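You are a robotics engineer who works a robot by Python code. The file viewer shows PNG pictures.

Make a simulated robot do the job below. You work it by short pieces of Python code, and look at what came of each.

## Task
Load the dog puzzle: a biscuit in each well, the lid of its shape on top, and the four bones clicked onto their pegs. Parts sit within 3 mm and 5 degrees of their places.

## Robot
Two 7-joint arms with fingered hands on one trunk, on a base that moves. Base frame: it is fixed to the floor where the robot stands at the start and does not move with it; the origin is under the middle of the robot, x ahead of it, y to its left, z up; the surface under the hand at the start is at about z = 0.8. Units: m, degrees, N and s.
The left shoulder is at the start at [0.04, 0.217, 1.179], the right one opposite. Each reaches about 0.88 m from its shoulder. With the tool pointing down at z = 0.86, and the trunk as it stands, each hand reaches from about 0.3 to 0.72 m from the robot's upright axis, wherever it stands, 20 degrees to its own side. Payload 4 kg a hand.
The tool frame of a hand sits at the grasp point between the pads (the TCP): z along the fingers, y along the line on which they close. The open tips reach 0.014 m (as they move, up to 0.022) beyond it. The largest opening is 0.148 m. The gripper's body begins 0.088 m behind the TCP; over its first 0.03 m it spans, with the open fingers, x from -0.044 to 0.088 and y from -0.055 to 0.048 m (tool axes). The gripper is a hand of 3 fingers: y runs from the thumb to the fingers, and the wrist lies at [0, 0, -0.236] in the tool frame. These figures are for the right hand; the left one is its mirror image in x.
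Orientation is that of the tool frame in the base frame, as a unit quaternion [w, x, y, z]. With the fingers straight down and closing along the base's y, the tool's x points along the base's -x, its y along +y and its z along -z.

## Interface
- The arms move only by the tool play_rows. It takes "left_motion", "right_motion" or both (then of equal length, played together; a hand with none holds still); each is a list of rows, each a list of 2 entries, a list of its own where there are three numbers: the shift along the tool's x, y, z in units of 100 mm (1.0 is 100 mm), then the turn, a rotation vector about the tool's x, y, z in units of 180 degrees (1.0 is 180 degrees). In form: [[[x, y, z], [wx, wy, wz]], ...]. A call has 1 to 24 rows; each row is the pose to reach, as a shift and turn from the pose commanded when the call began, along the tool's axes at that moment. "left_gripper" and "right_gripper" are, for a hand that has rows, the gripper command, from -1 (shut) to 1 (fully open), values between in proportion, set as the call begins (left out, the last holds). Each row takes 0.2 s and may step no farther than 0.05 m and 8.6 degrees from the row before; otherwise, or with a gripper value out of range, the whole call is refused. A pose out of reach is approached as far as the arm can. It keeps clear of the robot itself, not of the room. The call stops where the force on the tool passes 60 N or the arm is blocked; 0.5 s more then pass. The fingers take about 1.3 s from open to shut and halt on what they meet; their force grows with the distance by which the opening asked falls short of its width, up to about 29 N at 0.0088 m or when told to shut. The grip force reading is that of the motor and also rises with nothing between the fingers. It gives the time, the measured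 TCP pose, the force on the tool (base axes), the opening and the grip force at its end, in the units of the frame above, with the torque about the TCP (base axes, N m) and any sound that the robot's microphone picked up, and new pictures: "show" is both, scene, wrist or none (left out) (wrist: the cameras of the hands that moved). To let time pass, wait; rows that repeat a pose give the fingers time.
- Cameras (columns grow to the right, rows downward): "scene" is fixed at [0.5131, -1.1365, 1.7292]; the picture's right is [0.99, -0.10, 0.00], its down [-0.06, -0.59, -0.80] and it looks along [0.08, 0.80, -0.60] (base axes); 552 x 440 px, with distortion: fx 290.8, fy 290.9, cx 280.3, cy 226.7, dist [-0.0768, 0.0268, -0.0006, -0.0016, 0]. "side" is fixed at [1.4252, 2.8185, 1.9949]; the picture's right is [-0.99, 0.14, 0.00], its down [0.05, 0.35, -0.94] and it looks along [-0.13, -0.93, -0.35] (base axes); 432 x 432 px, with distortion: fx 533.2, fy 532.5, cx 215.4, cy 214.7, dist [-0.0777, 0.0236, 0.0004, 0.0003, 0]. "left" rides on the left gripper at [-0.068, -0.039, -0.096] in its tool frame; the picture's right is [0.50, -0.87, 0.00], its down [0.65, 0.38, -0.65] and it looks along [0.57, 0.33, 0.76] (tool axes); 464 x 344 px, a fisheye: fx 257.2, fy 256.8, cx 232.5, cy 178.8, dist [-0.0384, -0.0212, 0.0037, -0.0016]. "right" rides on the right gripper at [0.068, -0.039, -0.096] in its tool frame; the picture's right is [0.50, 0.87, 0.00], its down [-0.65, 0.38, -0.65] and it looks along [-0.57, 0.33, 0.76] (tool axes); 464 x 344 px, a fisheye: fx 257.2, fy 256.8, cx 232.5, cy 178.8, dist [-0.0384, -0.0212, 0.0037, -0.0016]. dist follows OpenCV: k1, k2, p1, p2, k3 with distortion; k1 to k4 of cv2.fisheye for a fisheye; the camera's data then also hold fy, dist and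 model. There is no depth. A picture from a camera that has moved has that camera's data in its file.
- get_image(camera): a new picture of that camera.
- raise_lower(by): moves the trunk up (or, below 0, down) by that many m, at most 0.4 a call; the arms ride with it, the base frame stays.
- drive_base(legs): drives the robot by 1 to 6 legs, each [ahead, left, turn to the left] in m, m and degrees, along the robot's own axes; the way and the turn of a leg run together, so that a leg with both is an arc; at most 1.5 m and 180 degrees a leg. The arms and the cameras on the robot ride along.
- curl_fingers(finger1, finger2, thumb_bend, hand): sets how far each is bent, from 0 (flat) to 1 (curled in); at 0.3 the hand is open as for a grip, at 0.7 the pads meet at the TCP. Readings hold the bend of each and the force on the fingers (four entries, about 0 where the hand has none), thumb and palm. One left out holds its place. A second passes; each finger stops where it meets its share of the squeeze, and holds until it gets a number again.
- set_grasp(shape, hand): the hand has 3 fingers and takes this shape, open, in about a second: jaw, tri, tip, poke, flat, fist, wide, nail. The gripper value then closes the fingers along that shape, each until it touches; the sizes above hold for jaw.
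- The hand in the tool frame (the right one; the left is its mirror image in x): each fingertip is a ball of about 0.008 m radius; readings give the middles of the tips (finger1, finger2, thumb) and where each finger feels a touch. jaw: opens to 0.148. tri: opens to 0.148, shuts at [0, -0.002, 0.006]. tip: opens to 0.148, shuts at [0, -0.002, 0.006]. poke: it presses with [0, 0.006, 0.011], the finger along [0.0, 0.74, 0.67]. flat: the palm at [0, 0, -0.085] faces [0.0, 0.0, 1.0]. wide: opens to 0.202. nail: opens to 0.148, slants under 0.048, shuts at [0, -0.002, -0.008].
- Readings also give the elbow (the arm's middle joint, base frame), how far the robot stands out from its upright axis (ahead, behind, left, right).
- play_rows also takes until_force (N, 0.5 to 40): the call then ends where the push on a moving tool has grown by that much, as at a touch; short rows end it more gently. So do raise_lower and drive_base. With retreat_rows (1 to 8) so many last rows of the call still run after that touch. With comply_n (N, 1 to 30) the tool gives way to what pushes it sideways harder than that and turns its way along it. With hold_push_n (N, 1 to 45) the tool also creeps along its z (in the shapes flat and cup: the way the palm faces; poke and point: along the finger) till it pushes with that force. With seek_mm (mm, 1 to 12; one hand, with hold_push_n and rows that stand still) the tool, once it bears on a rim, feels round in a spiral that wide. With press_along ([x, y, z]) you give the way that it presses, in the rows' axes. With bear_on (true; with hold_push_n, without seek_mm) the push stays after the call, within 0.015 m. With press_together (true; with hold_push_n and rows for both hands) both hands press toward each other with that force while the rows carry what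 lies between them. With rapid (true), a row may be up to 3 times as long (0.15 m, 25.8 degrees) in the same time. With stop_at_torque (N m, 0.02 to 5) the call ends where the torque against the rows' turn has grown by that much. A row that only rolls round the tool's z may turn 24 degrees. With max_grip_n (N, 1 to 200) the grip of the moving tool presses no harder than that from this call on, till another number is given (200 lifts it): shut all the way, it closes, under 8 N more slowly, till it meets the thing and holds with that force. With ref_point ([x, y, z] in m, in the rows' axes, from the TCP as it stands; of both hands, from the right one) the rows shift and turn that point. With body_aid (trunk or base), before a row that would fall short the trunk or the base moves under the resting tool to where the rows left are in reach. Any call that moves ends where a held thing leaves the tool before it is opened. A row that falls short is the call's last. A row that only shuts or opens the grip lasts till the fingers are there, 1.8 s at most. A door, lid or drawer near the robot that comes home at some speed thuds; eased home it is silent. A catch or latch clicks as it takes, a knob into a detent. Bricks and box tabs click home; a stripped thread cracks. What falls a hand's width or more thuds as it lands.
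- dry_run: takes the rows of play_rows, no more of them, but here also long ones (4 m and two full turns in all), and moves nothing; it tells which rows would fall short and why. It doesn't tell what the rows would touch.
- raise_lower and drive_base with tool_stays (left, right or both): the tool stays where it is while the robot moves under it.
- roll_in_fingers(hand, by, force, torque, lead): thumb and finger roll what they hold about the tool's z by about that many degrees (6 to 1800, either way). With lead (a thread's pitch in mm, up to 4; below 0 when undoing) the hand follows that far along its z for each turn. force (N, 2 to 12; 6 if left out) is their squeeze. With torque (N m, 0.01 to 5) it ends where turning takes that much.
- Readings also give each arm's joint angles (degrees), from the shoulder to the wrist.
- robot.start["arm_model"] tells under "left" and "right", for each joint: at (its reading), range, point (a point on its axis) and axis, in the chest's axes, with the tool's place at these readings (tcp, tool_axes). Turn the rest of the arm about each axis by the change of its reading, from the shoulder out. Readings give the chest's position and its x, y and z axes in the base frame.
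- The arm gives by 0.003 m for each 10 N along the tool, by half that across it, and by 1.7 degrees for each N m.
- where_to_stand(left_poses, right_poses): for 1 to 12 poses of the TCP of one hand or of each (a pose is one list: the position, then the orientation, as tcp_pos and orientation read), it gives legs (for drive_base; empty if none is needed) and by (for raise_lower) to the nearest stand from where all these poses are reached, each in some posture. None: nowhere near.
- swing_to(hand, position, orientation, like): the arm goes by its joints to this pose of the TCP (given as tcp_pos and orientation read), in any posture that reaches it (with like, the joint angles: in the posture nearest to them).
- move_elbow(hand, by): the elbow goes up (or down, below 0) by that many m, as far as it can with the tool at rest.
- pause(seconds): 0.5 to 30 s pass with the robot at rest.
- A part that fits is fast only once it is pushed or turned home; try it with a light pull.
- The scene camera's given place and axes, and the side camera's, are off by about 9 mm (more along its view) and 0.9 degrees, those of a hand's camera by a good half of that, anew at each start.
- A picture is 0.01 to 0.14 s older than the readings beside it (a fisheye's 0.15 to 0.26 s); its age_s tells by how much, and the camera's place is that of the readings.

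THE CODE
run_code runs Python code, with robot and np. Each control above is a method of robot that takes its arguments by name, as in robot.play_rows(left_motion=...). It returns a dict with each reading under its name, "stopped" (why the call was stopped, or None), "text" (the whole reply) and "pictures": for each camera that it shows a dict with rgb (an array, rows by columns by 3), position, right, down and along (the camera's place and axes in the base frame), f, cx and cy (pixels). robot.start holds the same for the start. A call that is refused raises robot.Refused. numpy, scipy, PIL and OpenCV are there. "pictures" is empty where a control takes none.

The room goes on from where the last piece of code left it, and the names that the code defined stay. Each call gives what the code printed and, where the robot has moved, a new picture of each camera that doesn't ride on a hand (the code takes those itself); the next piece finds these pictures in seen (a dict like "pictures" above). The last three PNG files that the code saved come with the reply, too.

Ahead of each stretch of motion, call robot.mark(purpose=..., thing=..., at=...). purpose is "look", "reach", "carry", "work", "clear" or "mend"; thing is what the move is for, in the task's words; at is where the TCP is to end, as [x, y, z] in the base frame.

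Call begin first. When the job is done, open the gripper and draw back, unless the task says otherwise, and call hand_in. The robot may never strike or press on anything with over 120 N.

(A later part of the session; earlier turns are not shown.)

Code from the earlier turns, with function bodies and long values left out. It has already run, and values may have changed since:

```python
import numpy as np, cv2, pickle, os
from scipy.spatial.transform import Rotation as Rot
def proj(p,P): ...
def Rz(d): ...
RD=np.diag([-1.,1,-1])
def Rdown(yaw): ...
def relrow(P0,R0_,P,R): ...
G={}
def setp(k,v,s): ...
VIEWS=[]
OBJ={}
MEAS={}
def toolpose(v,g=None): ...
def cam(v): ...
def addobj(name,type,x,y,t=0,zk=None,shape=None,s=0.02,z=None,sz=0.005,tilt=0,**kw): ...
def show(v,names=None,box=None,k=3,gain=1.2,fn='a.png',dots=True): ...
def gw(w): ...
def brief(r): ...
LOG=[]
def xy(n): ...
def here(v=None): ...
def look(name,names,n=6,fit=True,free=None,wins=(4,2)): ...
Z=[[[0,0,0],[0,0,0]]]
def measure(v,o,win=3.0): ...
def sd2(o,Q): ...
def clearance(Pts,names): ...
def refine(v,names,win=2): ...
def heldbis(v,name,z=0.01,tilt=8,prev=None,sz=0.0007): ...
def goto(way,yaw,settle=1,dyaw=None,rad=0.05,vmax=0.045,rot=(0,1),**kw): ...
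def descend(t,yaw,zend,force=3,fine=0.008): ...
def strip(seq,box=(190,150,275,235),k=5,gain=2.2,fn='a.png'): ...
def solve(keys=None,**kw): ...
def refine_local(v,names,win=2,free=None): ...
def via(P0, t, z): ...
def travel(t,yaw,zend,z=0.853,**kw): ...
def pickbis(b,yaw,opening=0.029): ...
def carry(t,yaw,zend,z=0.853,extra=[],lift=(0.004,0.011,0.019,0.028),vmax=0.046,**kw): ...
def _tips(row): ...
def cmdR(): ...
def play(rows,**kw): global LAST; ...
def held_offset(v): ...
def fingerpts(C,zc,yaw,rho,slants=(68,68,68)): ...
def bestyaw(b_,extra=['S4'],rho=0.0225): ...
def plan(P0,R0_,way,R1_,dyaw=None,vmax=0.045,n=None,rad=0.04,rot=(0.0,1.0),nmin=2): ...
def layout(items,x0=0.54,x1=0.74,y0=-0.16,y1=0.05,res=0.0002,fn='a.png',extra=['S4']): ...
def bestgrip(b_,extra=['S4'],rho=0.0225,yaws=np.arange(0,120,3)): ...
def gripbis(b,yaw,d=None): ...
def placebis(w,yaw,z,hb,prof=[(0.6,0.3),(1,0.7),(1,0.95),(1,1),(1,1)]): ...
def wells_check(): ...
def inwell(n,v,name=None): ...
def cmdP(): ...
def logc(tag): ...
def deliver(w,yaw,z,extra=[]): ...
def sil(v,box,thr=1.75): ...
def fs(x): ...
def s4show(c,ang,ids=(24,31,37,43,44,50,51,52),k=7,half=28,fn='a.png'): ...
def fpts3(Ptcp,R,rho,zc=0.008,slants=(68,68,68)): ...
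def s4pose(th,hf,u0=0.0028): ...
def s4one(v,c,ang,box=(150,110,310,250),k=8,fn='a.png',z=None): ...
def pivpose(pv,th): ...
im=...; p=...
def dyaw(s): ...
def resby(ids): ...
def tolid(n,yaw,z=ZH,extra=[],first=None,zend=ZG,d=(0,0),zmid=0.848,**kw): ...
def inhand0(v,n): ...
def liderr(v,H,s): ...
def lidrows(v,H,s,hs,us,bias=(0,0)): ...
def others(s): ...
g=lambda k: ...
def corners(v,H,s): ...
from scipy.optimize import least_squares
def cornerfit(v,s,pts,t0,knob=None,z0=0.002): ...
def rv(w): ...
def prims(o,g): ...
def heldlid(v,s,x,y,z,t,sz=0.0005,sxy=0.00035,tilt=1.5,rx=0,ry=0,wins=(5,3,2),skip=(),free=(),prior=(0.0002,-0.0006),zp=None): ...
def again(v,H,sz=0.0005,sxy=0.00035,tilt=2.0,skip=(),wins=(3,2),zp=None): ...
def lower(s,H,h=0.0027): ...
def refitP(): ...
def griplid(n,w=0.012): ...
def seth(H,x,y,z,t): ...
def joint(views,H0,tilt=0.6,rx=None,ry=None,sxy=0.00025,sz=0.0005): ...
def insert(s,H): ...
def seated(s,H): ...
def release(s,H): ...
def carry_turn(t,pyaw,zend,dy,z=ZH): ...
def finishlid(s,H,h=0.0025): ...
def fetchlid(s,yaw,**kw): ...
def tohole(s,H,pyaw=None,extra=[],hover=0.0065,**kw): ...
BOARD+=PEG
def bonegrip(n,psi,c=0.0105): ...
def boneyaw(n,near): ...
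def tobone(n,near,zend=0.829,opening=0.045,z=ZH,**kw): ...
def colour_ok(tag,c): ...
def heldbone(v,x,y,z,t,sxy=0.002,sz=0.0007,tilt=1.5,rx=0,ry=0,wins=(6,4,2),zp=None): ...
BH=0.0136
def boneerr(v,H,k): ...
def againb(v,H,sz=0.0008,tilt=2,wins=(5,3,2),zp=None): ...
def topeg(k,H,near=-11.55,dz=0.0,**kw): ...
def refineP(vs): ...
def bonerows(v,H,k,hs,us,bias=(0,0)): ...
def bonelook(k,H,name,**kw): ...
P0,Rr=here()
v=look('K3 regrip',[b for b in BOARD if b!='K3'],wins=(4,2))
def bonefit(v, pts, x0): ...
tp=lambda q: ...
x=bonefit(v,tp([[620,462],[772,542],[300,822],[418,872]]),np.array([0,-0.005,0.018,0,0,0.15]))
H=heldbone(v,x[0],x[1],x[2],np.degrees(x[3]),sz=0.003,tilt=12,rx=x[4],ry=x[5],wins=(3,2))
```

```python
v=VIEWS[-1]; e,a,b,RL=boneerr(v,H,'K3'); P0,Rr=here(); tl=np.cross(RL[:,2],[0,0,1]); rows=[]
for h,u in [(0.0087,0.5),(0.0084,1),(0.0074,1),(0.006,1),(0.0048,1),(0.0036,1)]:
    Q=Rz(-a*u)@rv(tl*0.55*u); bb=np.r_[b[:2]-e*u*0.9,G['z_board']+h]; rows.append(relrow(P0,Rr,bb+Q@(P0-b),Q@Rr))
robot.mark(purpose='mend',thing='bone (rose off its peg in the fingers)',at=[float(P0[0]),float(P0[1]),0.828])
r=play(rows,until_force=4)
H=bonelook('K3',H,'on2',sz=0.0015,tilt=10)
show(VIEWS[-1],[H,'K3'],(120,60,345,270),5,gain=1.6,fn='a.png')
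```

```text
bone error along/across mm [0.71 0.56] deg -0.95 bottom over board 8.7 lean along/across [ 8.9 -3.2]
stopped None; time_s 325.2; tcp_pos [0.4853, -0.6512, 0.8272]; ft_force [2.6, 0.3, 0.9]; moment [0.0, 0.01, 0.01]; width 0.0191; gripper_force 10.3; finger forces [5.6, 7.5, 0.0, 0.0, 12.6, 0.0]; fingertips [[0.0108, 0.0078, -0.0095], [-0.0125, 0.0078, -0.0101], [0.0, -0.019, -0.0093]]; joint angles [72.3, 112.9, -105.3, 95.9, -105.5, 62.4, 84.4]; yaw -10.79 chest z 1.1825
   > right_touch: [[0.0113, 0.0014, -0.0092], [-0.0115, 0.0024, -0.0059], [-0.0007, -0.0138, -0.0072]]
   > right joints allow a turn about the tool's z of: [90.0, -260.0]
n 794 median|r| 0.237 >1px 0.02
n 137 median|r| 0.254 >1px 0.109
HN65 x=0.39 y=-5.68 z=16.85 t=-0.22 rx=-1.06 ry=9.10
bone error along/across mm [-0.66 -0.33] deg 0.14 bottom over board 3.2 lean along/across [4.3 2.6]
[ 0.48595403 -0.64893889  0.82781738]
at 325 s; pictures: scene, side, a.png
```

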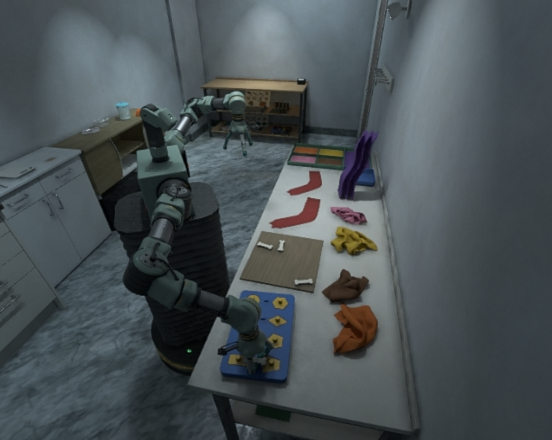

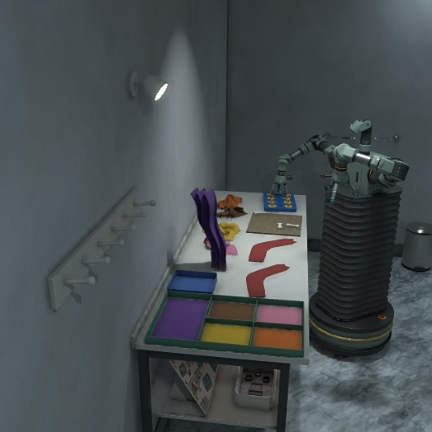

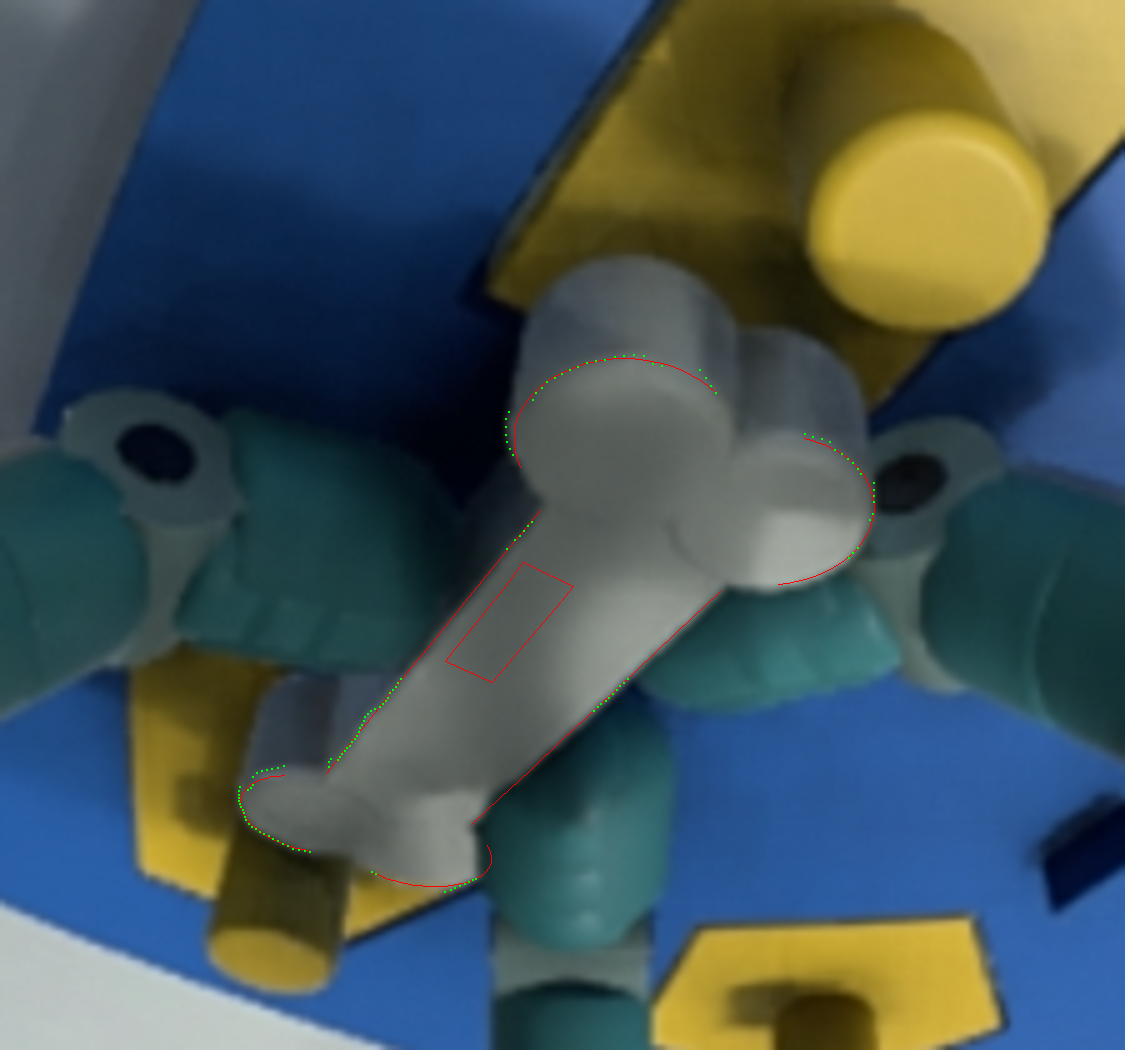

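```python
AB=np.radians(-11.55); eA=np.array([np.cos(AB),np.sin(AB),0]); eN=np.array([-np.sin(AB),np.cos(AB),0])
def kpt(k,c,z): return np.r_[xy(k),z]+c*eN
P0,Rr=here(); R1=Rdown(-11.55); w_=Rot.from_matrix(Rr.T@R1).as_rotvec()
robot.mark(purpose='reach',thing='bone (to press it home)',at=[float(x) for x in kpt('K3',0.0015,0.86)])
r=play([relrow(P0,Rr,P0+[0,0,0.0005],Rr)],right_gripper=gw(0.037))
P0,Rr=here()  # pose of the last look; the hand has not moved since
rows=[relrow(P0,Rr,kpt('K3',c,z),Rr@rv(w_*u)) for c,z,u in [(0.0078,0.831,0.5),(0.008,0.838,1),(0.007,0.849,1),(0.003,0.859,1),(0.0015,0.862,1),(0.0015,0.862,1)]]
v=look('K3 opened',[b for b in BOARD if b!='K3'],wins=(4,2)); H=againb(v,H,sz=0.002,tilt=6,wins=(7,5,3,2)); e,a,b,RL=boneerr(v,H,'K3')
show(v,[H,'K3'],(120,60,345,270),5,gain=1.6,fn='b.png')
```

```text
stopped None; time_s 326.8; tcp_pos [0.4859, -0.6481, 0.8287]; ft_force [-0.6, 1.1, 3.7]; moment [0.11, 0.09, 0.02]; width 0.0386; gripper_force 0.0; finger forces [4.2, 0.1, 0.0, 0.1, 0.1, 0.0]; fingertips [[0.0226, 0.0128, -0.0093], [-0.0227, 0.0129, -0.0076], [0.0004, -0.0287, -0.0078]]; joint angles [72.2, 112.8, -105.2, 95.7, -105.3, 62.7, 84.1]; yaw -11.03 chest z 1.1815
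   > right_touch: [[0.0237, 0.0134, -0.0014], -, -]
   > right joints allow a turn about the tool's z of: [90.0, -260.0]
n 785 median|r| 0.26 >1px 0.028
n 214 median|r| 0.197 >1px 0.056
HN66 x=0.09 y=-6.44 z=14.98 t=-0.70 rx=1.24 ry=4.30
bone error along/across mm [-0.11 -0.66] deg -0.08 bottom over board 1.6 lean along/across [-0.4  0.3]
at 327 s; pictures: scene, side, b.png
```

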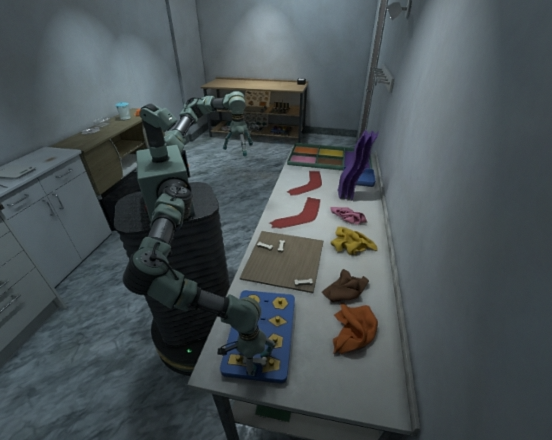

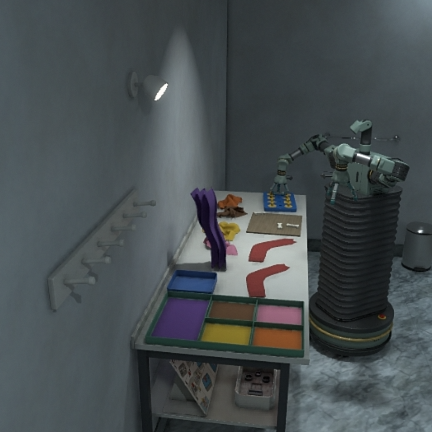

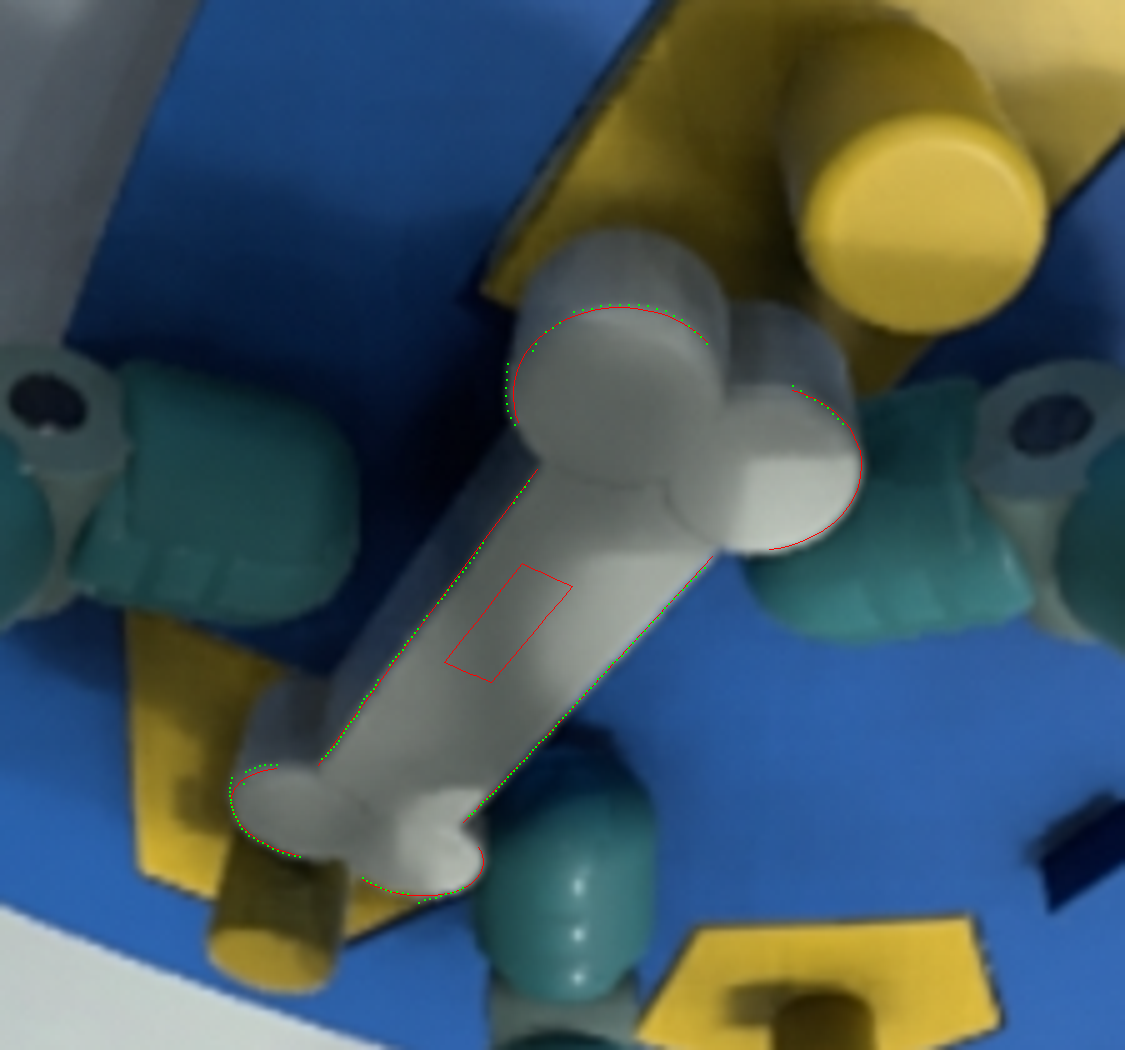

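```python
P0,Rr=here(); w_=Rot.from_matrix(Rr.T@R1).as_rotvec()
rows=[relrow(P0,Rr,kpt('K3',c,z),Rr@rv(w_*u)) for c,z,u in [(0.0082,0.832,0.5),(0.0085,0.839,1),(0.007,0.851,1),(0.003,0.860,1),(0.0015,0.8625,1),(0.0015,0.8625,1)]]
r=play(rows)
r=robot.curl_fingers(finger1=0.7,finger2=0.7,thumb_bend=0.7,hand='right'); LAST=r; LOG.append(r); brief(r)
v=look('K3 above',[b for b in BOARD if b!='K3'],wins=(6,4,2)); print(here()[0],kpt('K3',0.0015,0.8625))
addobj('D3','bone',*xy('K3'),-11.55,None,s=0.002,z=G['z_board']+BH+0.0016,sz=0.001,tilt=2)
for win in (4,2):
    if measure(v,OBJ['D3'],win): solve([(v['id'],'D3')],free=lambda u:u.startswith('D3.'))
boneerr(v,'D3','K3')
show(v,['D3'],(120,40,345,250),5,gain=1.6,fn='a.png')
```

```text
stopped None; time_s 328.2; tcp_pos [0.4832, -0.6544, 0.8612]; ft_force [0.1, -0.1, -0.8]; moment [-0.01, 0.03, -0.02]; width 0.0376; gripper_force 0.0; finger forces [0.1, 0.0, 0.0, 0.1, 0.0, 0.0]; fingertips [[0.0232, 0.0128, -0.0079], [-0.0227, 0.0129, -0.0076], [-0.0001, -0.026, -0.0082]]; joint angles [69.3, 113.0, -96.8, 92.9, -103.9, 75.0, 76.1]; yaw -11.36 chest z 1.18
   > right joints allow a turn about the tool's z of: [100.0, -250.0]
stopped None; time_s 329.6; tcp_pos [0.4832, -0.6543, 0.8612]; ft_force [0.2, -0.2, 0.0]; moment [-0.03, -0.03, -0.01]; width 0.0001; gripper_force 0.1; finger forces [0.0, 0.1, 0.1, 0.1, 0.1, 0.1]; fingertips [[0.0078, 0.004, 0.0032], [-0.0083, 0.0053, 0.004], [-0.0001, -0.0057, 0.0026]]; joint angles [69.3, 113.0, -96.8, 92.9, -103.9, 75.0, 76.1]; yaw -11.36 chest z 1.18
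   > left_mean force: [-0.05, 0.07, -0.22]
   > right_mean force: [-0.13, -0.01, 0.06]
n 812 median|r| 0.225 >1px 0.012
[ 0.48371143 -0.65308722  0.86117057] [ 0.48385366 -0.65261718  0.8625    ]
n 87 median|r| 0.167 >1px 0.023
n 85 median|r| 0.149 >1px 0.012
bone error along/across mm [-0.56 -1.  ] deg -0.0 bottom over board 1.9 lean along/across [ 0.6 -0.5]
at 330 s; pictures: scene, side, a.png
```

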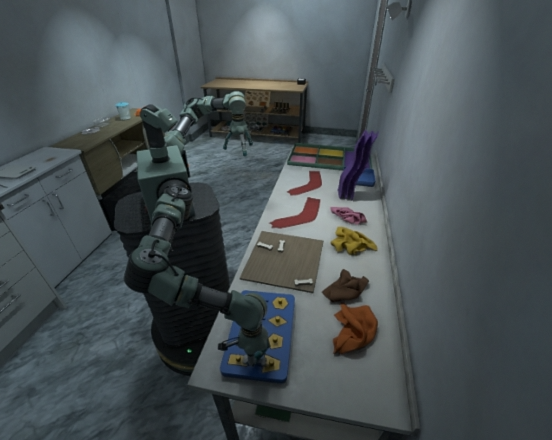

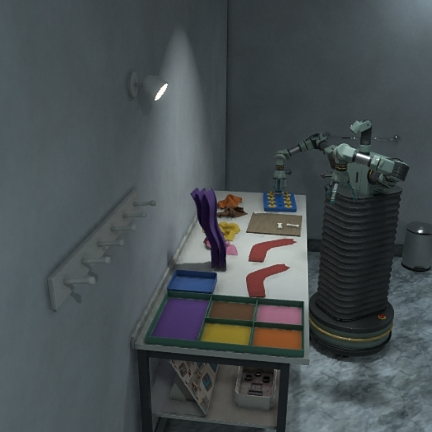

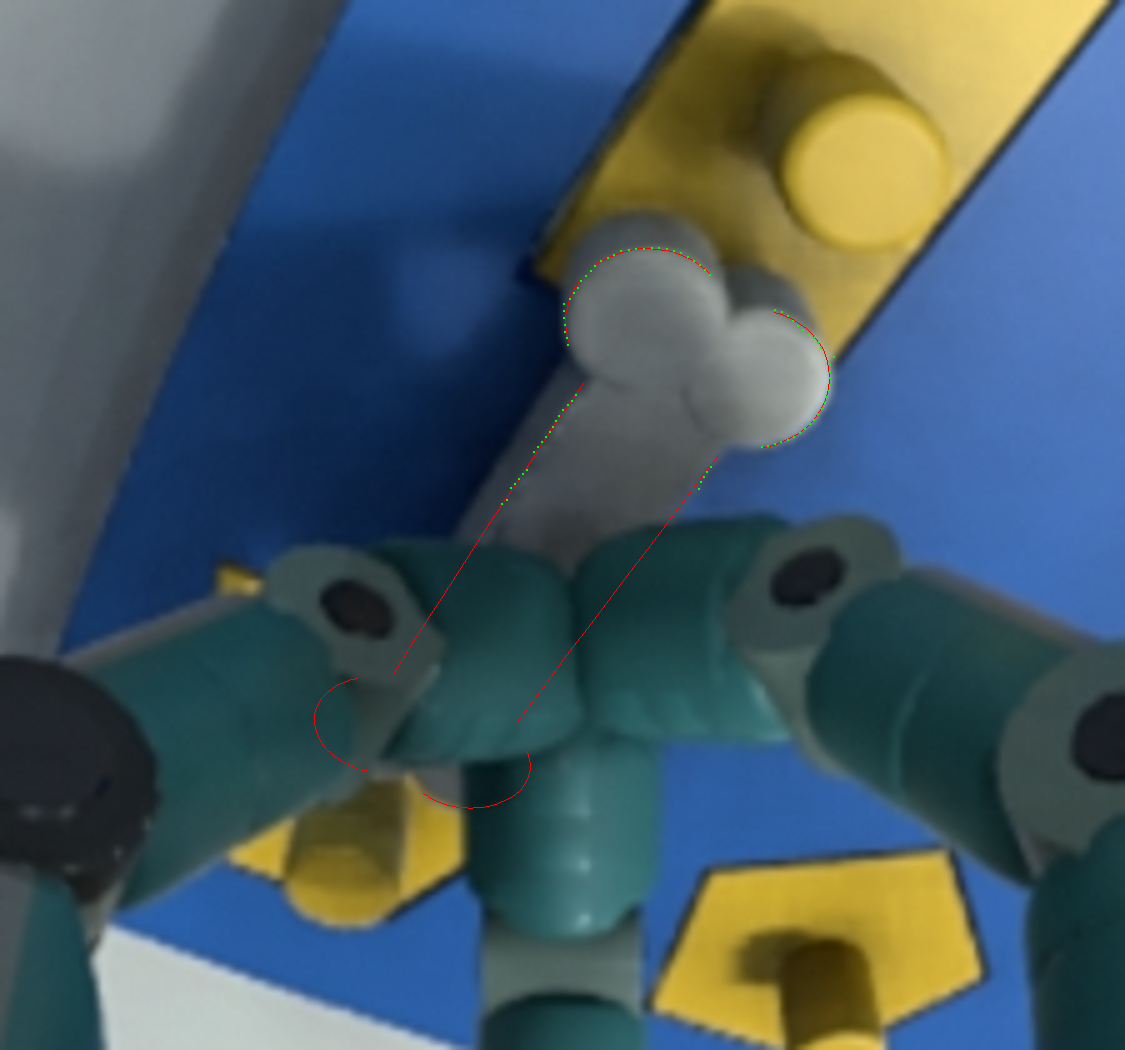

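```python
P0,Rr=here(); robot.mark(purpose='work',thing='bone',at=[float(x) for x in kpt('K3',0,0.851)])
rows=[relrow(P0,Rr,kpt('K3',c,z),Rr) for c,z in [(0.0003,0.8585),(0,0.856),(0,0.854),(0,0.852),(0,0.850),(0,0.848),(0,0.846)]]
r=play(rows,until_force=10); print(r['text'][:100])
def dbone(nm,k,name):
    v=look(k+' '+name,[b for b in BOARD if b not in(k,nm)],wins=(4,2)); print(here()[0])
    for kk in [kk for kk in MEAS if kk[1]==nm]: MEAS.pop(kk)
    for win in (4,2):
        if measure(v,OBJ[nm],win): solve([(v['id'],nm)],free=lambda u:u.startswith(nm+'.'),verbose=False)
    boneerr(v,nm,k); show(v,[nm],(120,40,345,250),5,gain=1.6,fn='a.png'); return v
setp('D3.z',G['z_board']+BH+0.001,0.002); setp('D3.x',xy('K3')[0],0.0006); setp('D3.y',xy('K3')[1],0.0006)
v=dbone('D3','K3','pressed')
```

```text
stopped stopped in row 6 (right hand): the force on the tool changed by as much as was asked; the commanded pose now lies on the row's line, as far along as the tool got; time_s 331.3; tcp_pos [0.482, -0.654, 0.8583]; ft_force [-0.8, 0.5, 3.7]; moment [0.03, -0.02, 0.0]; width 0.0001; gripper_force 3.2; finger forces [3.9, 2.7, 0.1, 0.0, 0.0, 0.0]; fingertips [[0.0059, 0.0041, 0.0059], [-0.0082, 0.0035, 0.0062], [-0.0006, -0.0084, 0.0066]]; joint angles [69.2, 112.7, -97.5, 92.4, -103.3, 74.1, 76.1]; yaw -11.48 chest z 1.18
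   > right_touch: [[0.004, 0.0024, 0.0114], [-0.0029, 0.0037, 0.0114], -]
   > right joints allow a turn about the tool's z of: [100.0, -250.0]
   > heard: snap
   > stopped in row 6 (right hand): the force on the tool changed by as much as was asked; the commanded pose now lies on the row's line, as far along as the tool got
time_s: 331.3
left_tcp_pos: [0.439, 0.3605, 1.1371]
left_orientation: [0.0, -0.156, 0.988, 0.001]
le
n 794 median|r| 0.224 >1px 0.006
[ 0.48302344 -0.65321816  0.85705475]
bone error along/across mm [-0.45 -0.7 ] deg 0.09 bottom over board 0.3 lean along/across [1.2 0.2]
at 331 s; pictures: scene, side, a.png
```

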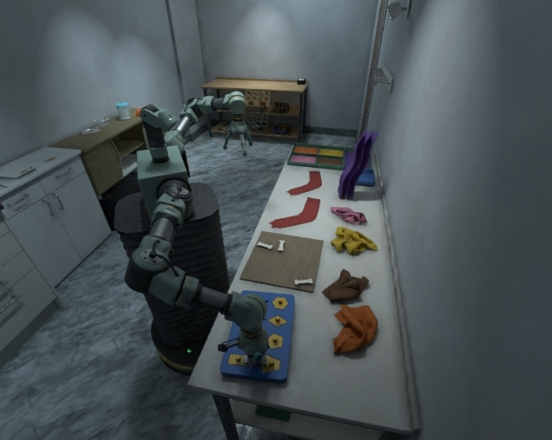

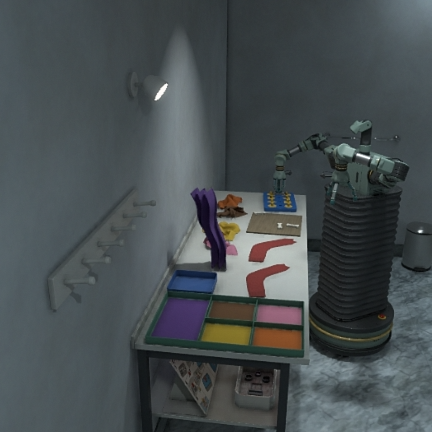

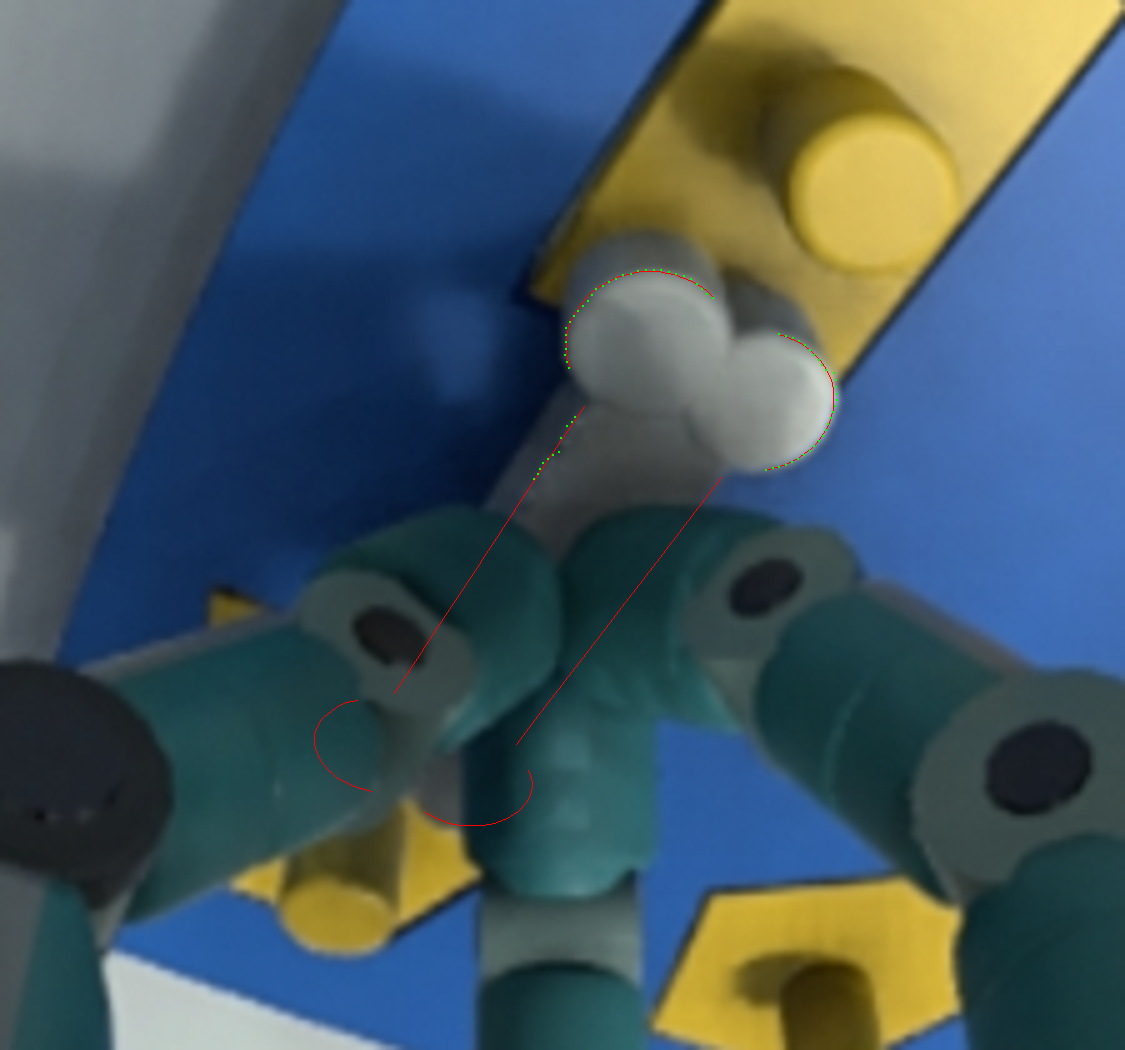

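```python
robot.mark(purpose='work',thing='bone (light pull to check it)',at=[float(x) for x in kpt('K3',0.005,0.844)])
r=robot.set_grasp(shape='jaw',hand='right'); LAST=r; LOG.append(r); brief(r)
v=dbone('D3','K3','jaw open'); show(v,None,None,3,gain=1.3,fn='b.png')
```

```text
stopped None; time_s 332.2; tcp_pos [0.4836, -0.6551, 0.8546]; ft_force [0.0, 0.2, -0.6]; moment [0.04, -0.02, -0.01]; width 0.1423; gripper_force 0.1; finger forces [0.1, 0.1, 0.0, 0.0, 0.1, 0.0]; fingertips [[0.0677, 0.0396, 0.007], [-0.0683, 0.0395, 0.008], [0.0006, -0.0813, 0.0077]]; joint angles [69.3, 112.5, -97.9, 92.3, -103.3, 73.7, 76.3]; yaw -11.36 chest z 1.1794
n 846 median|r| 0.205 >1px 0.012
[ 0.48255812 -0.65293023  0.85695503]
bone error along/across mm [ 0.26 -0.19] deg 0.49 bottom over board 0.3 lean along/across [-0.1  0.9]
at 332 s; pictures: scene, side, a.png, b.png
```

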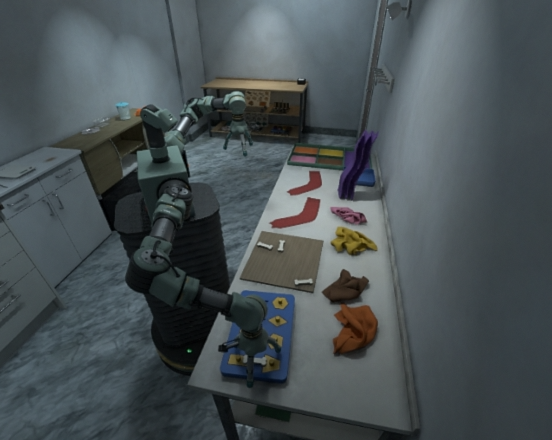

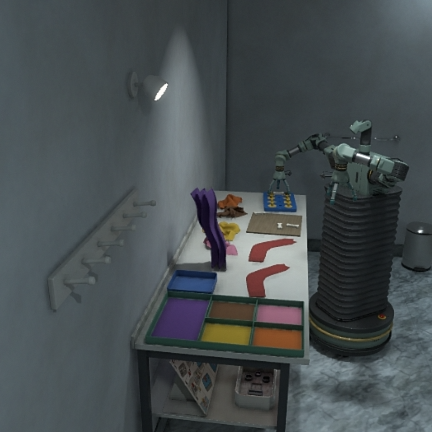

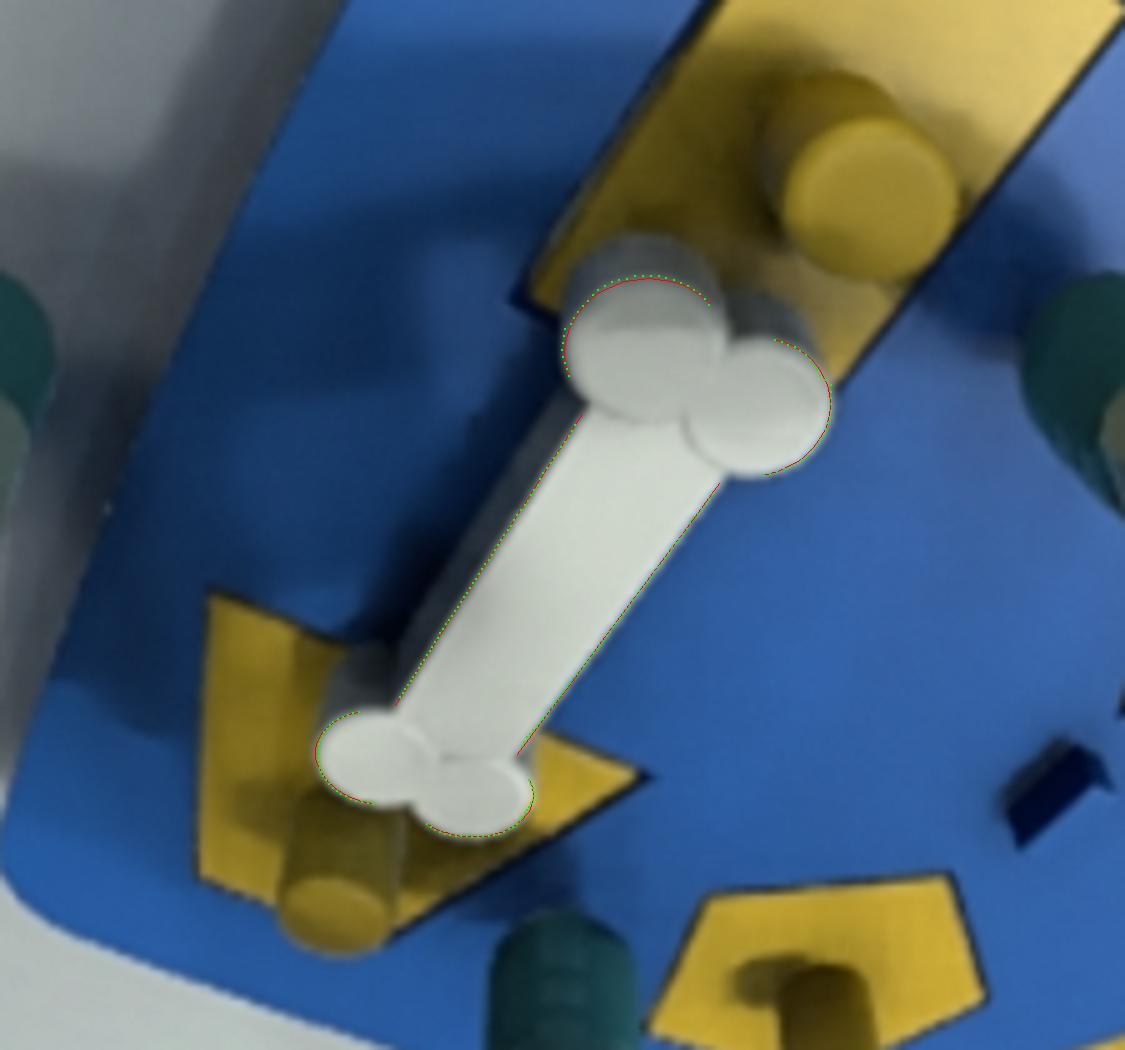

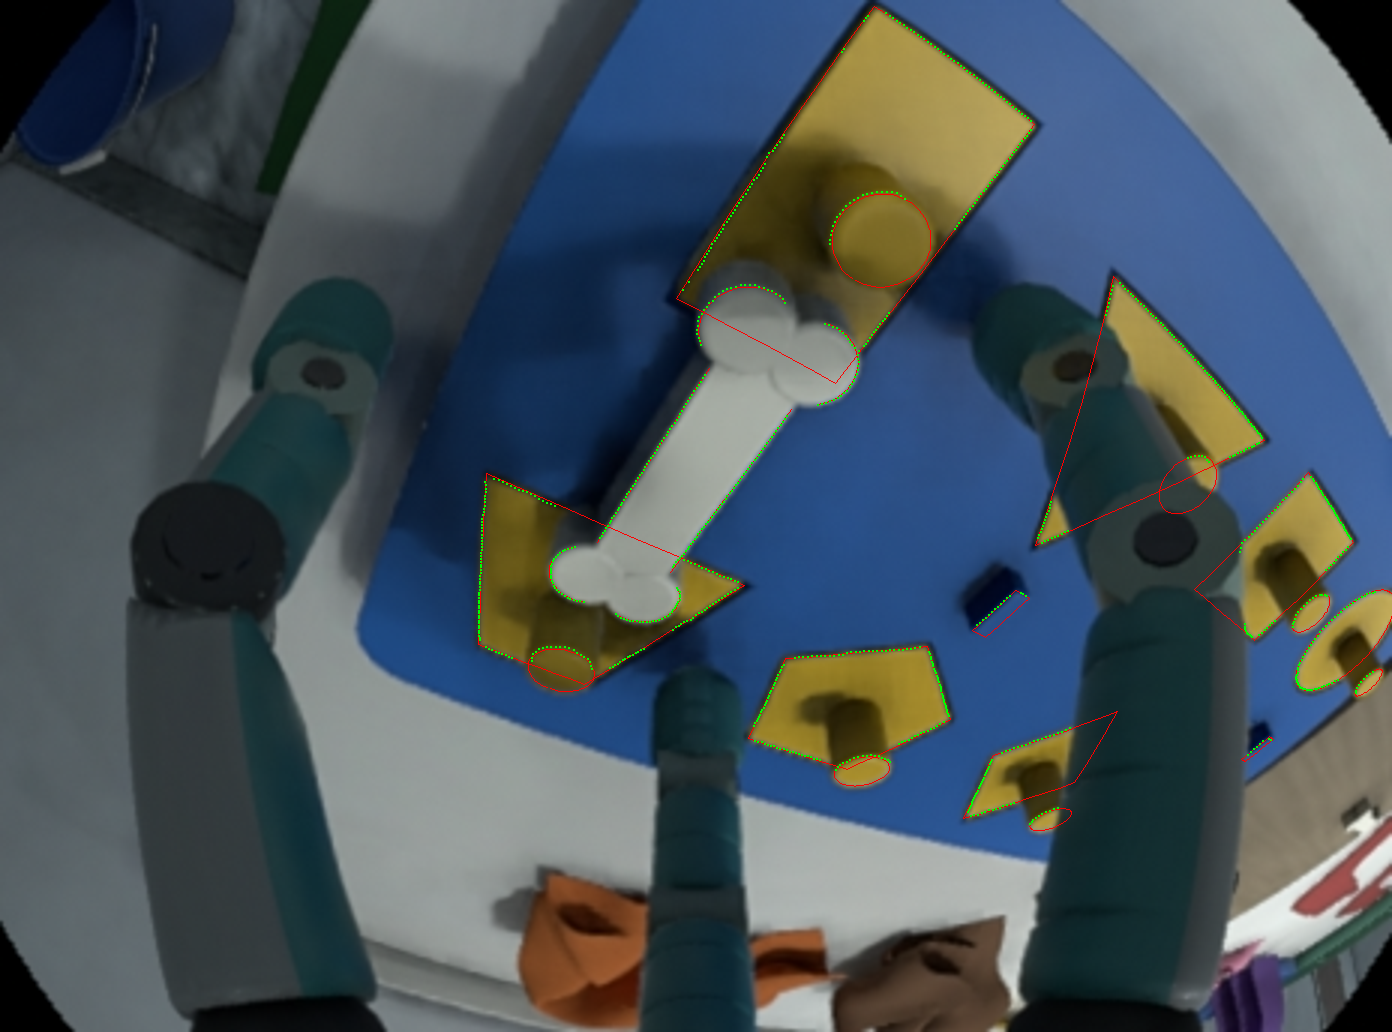

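```python
import inspect
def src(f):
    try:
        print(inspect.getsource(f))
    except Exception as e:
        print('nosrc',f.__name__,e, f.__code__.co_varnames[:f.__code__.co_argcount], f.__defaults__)
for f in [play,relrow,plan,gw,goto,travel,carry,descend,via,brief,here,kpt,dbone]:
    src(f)
```

```text
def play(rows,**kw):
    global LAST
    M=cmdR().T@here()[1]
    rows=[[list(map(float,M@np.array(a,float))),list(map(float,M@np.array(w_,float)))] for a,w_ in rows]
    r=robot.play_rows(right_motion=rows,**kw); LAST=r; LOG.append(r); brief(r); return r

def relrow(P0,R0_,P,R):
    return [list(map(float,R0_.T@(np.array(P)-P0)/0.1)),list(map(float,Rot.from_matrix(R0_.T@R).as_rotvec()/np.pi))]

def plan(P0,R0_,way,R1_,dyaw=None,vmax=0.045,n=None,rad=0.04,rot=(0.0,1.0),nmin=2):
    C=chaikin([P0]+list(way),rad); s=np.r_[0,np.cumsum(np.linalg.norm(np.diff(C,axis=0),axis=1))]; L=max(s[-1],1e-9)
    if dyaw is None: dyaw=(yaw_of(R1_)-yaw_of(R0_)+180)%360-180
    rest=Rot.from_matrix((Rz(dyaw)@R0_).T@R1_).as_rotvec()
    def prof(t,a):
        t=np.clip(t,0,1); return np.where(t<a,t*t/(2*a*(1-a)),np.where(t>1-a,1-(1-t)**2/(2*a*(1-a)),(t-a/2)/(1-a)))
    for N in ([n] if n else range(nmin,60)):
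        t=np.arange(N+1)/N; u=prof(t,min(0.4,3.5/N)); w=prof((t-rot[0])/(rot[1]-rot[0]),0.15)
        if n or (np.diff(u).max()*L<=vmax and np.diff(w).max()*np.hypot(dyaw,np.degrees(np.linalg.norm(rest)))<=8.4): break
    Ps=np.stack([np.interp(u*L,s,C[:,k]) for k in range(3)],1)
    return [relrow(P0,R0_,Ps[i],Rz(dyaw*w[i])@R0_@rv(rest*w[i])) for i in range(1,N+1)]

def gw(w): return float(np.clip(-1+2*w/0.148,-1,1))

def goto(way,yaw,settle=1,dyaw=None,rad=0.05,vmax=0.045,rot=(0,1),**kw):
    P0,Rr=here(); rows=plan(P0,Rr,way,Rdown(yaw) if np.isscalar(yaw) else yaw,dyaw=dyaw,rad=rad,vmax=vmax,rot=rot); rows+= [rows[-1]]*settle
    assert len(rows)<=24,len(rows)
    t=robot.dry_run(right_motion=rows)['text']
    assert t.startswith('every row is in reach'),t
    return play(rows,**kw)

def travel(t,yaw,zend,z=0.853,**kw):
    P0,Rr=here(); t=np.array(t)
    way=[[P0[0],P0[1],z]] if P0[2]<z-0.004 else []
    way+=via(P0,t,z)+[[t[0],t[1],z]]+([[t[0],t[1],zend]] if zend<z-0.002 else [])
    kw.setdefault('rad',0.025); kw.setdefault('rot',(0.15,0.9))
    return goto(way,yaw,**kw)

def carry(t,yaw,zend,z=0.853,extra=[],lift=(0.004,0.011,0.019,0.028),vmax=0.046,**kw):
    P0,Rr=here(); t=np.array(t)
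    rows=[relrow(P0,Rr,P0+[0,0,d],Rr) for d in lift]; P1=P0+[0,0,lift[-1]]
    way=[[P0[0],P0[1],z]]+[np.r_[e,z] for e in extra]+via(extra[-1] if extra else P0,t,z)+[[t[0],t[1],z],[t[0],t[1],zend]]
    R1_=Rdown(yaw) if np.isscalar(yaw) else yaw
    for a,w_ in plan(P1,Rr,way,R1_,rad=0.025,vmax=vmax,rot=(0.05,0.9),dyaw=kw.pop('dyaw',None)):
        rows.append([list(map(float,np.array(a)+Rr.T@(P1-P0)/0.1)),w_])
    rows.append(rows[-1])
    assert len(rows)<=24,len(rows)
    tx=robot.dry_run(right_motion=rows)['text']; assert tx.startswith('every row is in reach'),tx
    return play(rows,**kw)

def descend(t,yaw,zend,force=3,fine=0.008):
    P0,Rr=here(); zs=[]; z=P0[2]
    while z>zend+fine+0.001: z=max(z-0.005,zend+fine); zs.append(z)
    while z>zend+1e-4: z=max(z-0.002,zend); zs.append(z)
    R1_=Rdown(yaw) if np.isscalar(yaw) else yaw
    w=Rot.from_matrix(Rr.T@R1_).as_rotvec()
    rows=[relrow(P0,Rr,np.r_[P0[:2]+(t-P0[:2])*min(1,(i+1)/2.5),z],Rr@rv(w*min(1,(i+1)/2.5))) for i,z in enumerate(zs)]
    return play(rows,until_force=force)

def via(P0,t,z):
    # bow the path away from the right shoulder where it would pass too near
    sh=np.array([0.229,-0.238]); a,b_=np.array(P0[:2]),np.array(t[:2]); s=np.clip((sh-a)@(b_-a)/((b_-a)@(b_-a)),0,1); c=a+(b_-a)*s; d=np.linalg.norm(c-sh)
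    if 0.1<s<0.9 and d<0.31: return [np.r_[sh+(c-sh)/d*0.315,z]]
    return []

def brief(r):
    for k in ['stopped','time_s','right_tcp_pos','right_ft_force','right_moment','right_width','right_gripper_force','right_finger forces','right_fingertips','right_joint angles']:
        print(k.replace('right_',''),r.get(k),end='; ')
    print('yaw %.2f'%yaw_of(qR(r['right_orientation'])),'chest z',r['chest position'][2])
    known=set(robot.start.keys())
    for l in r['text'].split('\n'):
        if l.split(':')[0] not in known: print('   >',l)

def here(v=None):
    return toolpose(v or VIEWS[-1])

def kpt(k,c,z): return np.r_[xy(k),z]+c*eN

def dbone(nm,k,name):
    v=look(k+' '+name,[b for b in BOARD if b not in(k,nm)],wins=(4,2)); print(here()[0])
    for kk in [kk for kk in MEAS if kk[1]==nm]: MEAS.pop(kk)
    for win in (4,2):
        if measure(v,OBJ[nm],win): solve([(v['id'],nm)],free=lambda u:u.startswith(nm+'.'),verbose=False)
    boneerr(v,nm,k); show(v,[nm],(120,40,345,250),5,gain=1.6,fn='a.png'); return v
at 332 s; pictures: none, as the robot has not moved
```

```python
from PIL import Image
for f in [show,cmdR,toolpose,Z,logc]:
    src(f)
print(LAST['text'])
im=robot.get_image(camera='right')
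print(im.keys())
p=im['pictures']['right'] if 'pictures' in im else im
Image.fromarray(p['rgb']).resize((464*2,344*2),Image.LANCZOS).save('a.png')
im=robot.get_image(camera='scene'); p=im['pictures']['scene'] if 'pictures' in im else im
Image.fromarray(p['rgb']).resize((552*2,440*2),Image.LANCZOS).save('b.png')
```

```text
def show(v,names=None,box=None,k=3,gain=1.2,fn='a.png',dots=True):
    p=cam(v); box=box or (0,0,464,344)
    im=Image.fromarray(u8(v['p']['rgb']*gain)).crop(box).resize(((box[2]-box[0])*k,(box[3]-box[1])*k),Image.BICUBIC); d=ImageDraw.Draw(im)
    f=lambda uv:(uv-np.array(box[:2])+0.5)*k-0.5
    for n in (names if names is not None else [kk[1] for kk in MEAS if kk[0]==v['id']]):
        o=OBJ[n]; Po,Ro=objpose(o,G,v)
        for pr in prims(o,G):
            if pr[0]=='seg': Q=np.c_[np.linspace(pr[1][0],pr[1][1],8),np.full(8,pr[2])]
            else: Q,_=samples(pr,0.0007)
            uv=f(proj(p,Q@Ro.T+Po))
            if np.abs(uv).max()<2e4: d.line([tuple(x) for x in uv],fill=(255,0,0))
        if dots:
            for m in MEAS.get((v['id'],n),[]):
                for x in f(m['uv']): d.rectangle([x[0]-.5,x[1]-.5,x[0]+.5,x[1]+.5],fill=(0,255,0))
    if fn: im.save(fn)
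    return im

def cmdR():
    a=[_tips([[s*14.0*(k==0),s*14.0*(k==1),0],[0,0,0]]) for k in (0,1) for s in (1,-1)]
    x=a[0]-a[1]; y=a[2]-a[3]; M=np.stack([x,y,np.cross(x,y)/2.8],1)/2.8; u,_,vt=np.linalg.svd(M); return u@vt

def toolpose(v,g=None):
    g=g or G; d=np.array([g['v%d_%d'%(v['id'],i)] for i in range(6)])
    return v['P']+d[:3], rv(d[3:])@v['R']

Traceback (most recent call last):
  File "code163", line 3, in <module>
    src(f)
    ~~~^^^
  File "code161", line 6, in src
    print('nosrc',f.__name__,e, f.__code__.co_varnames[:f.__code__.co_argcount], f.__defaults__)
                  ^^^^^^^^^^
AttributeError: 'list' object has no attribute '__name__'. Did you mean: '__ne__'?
at 332 s; pictures: none, as the robot has not moved
```

```python
from PIL import Image
print(Z); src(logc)
print(LAST['text'])
im=robot.get_image(camera='right')
print(im.keys())
p=im['pictures']['right'] if 'pictures' in im else im
Image.fromarray(p['rgb']).resize((464*2,344*2),Image.LANCZOS).save('a.png')
im=robot.get_image(camera='scene'); p=im['pictures']['scene'] if 'pictures' in im else im
Image.fromarray(p['rgb']).resize((552*2,440*2),Image.LANCZOS).save('b.png')
print(G['bone_a'],G['bone_b'],[ (k,round(G[k],4)) for k in G if k.startswith('bone')], eA,eN, xy('K3'))
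```

```text
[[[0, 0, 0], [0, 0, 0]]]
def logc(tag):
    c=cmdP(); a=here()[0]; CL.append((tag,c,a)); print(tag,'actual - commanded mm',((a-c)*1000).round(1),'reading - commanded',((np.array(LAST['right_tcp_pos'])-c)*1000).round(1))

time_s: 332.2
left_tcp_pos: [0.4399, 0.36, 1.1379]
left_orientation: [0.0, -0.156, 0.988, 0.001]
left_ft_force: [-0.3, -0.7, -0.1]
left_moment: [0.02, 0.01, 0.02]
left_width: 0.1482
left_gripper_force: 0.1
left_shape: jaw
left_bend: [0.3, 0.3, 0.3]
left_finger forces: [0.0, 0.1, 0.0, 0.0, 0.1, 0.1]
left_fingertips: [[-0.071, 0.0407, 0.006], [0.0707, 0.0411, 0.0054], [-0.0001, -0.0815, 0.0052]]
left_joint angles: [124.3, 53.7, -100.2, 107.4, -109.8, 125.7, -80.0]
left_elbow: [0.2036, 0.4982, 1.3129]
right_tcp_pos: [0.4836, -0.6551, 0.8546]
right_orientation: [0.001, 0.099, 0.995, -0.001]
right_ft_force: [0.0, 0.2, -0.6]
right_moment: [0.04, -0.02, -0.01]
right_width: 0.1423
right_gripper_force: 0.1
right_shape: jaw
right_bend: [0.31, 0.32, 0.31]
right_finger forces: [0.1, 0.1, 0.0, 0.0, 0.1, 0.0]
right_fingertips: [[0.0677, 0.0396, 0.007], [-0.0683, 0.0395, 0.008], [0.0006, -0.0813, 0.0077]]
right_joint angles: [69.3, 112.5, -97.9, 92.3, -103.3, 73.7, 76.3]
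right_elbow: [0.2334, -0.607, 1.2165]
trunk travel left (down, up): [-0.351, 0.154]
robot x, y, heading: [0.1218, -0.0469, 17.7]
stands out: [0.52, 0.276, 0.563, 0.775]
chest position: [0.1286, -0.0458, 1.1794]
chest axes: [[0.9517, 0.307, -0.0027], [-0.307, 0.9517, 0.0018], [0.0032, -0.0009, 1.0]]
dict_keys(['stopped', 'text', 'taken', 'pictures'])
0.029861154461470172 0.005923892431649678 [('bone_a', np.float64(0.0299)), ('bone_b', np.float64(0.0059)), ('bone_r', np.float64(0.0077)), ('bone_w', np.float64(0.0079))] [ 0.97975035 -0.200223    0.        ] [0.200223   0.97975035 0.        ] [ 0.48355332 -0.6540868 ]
at 332 s; pictures: a.png, b.png
```

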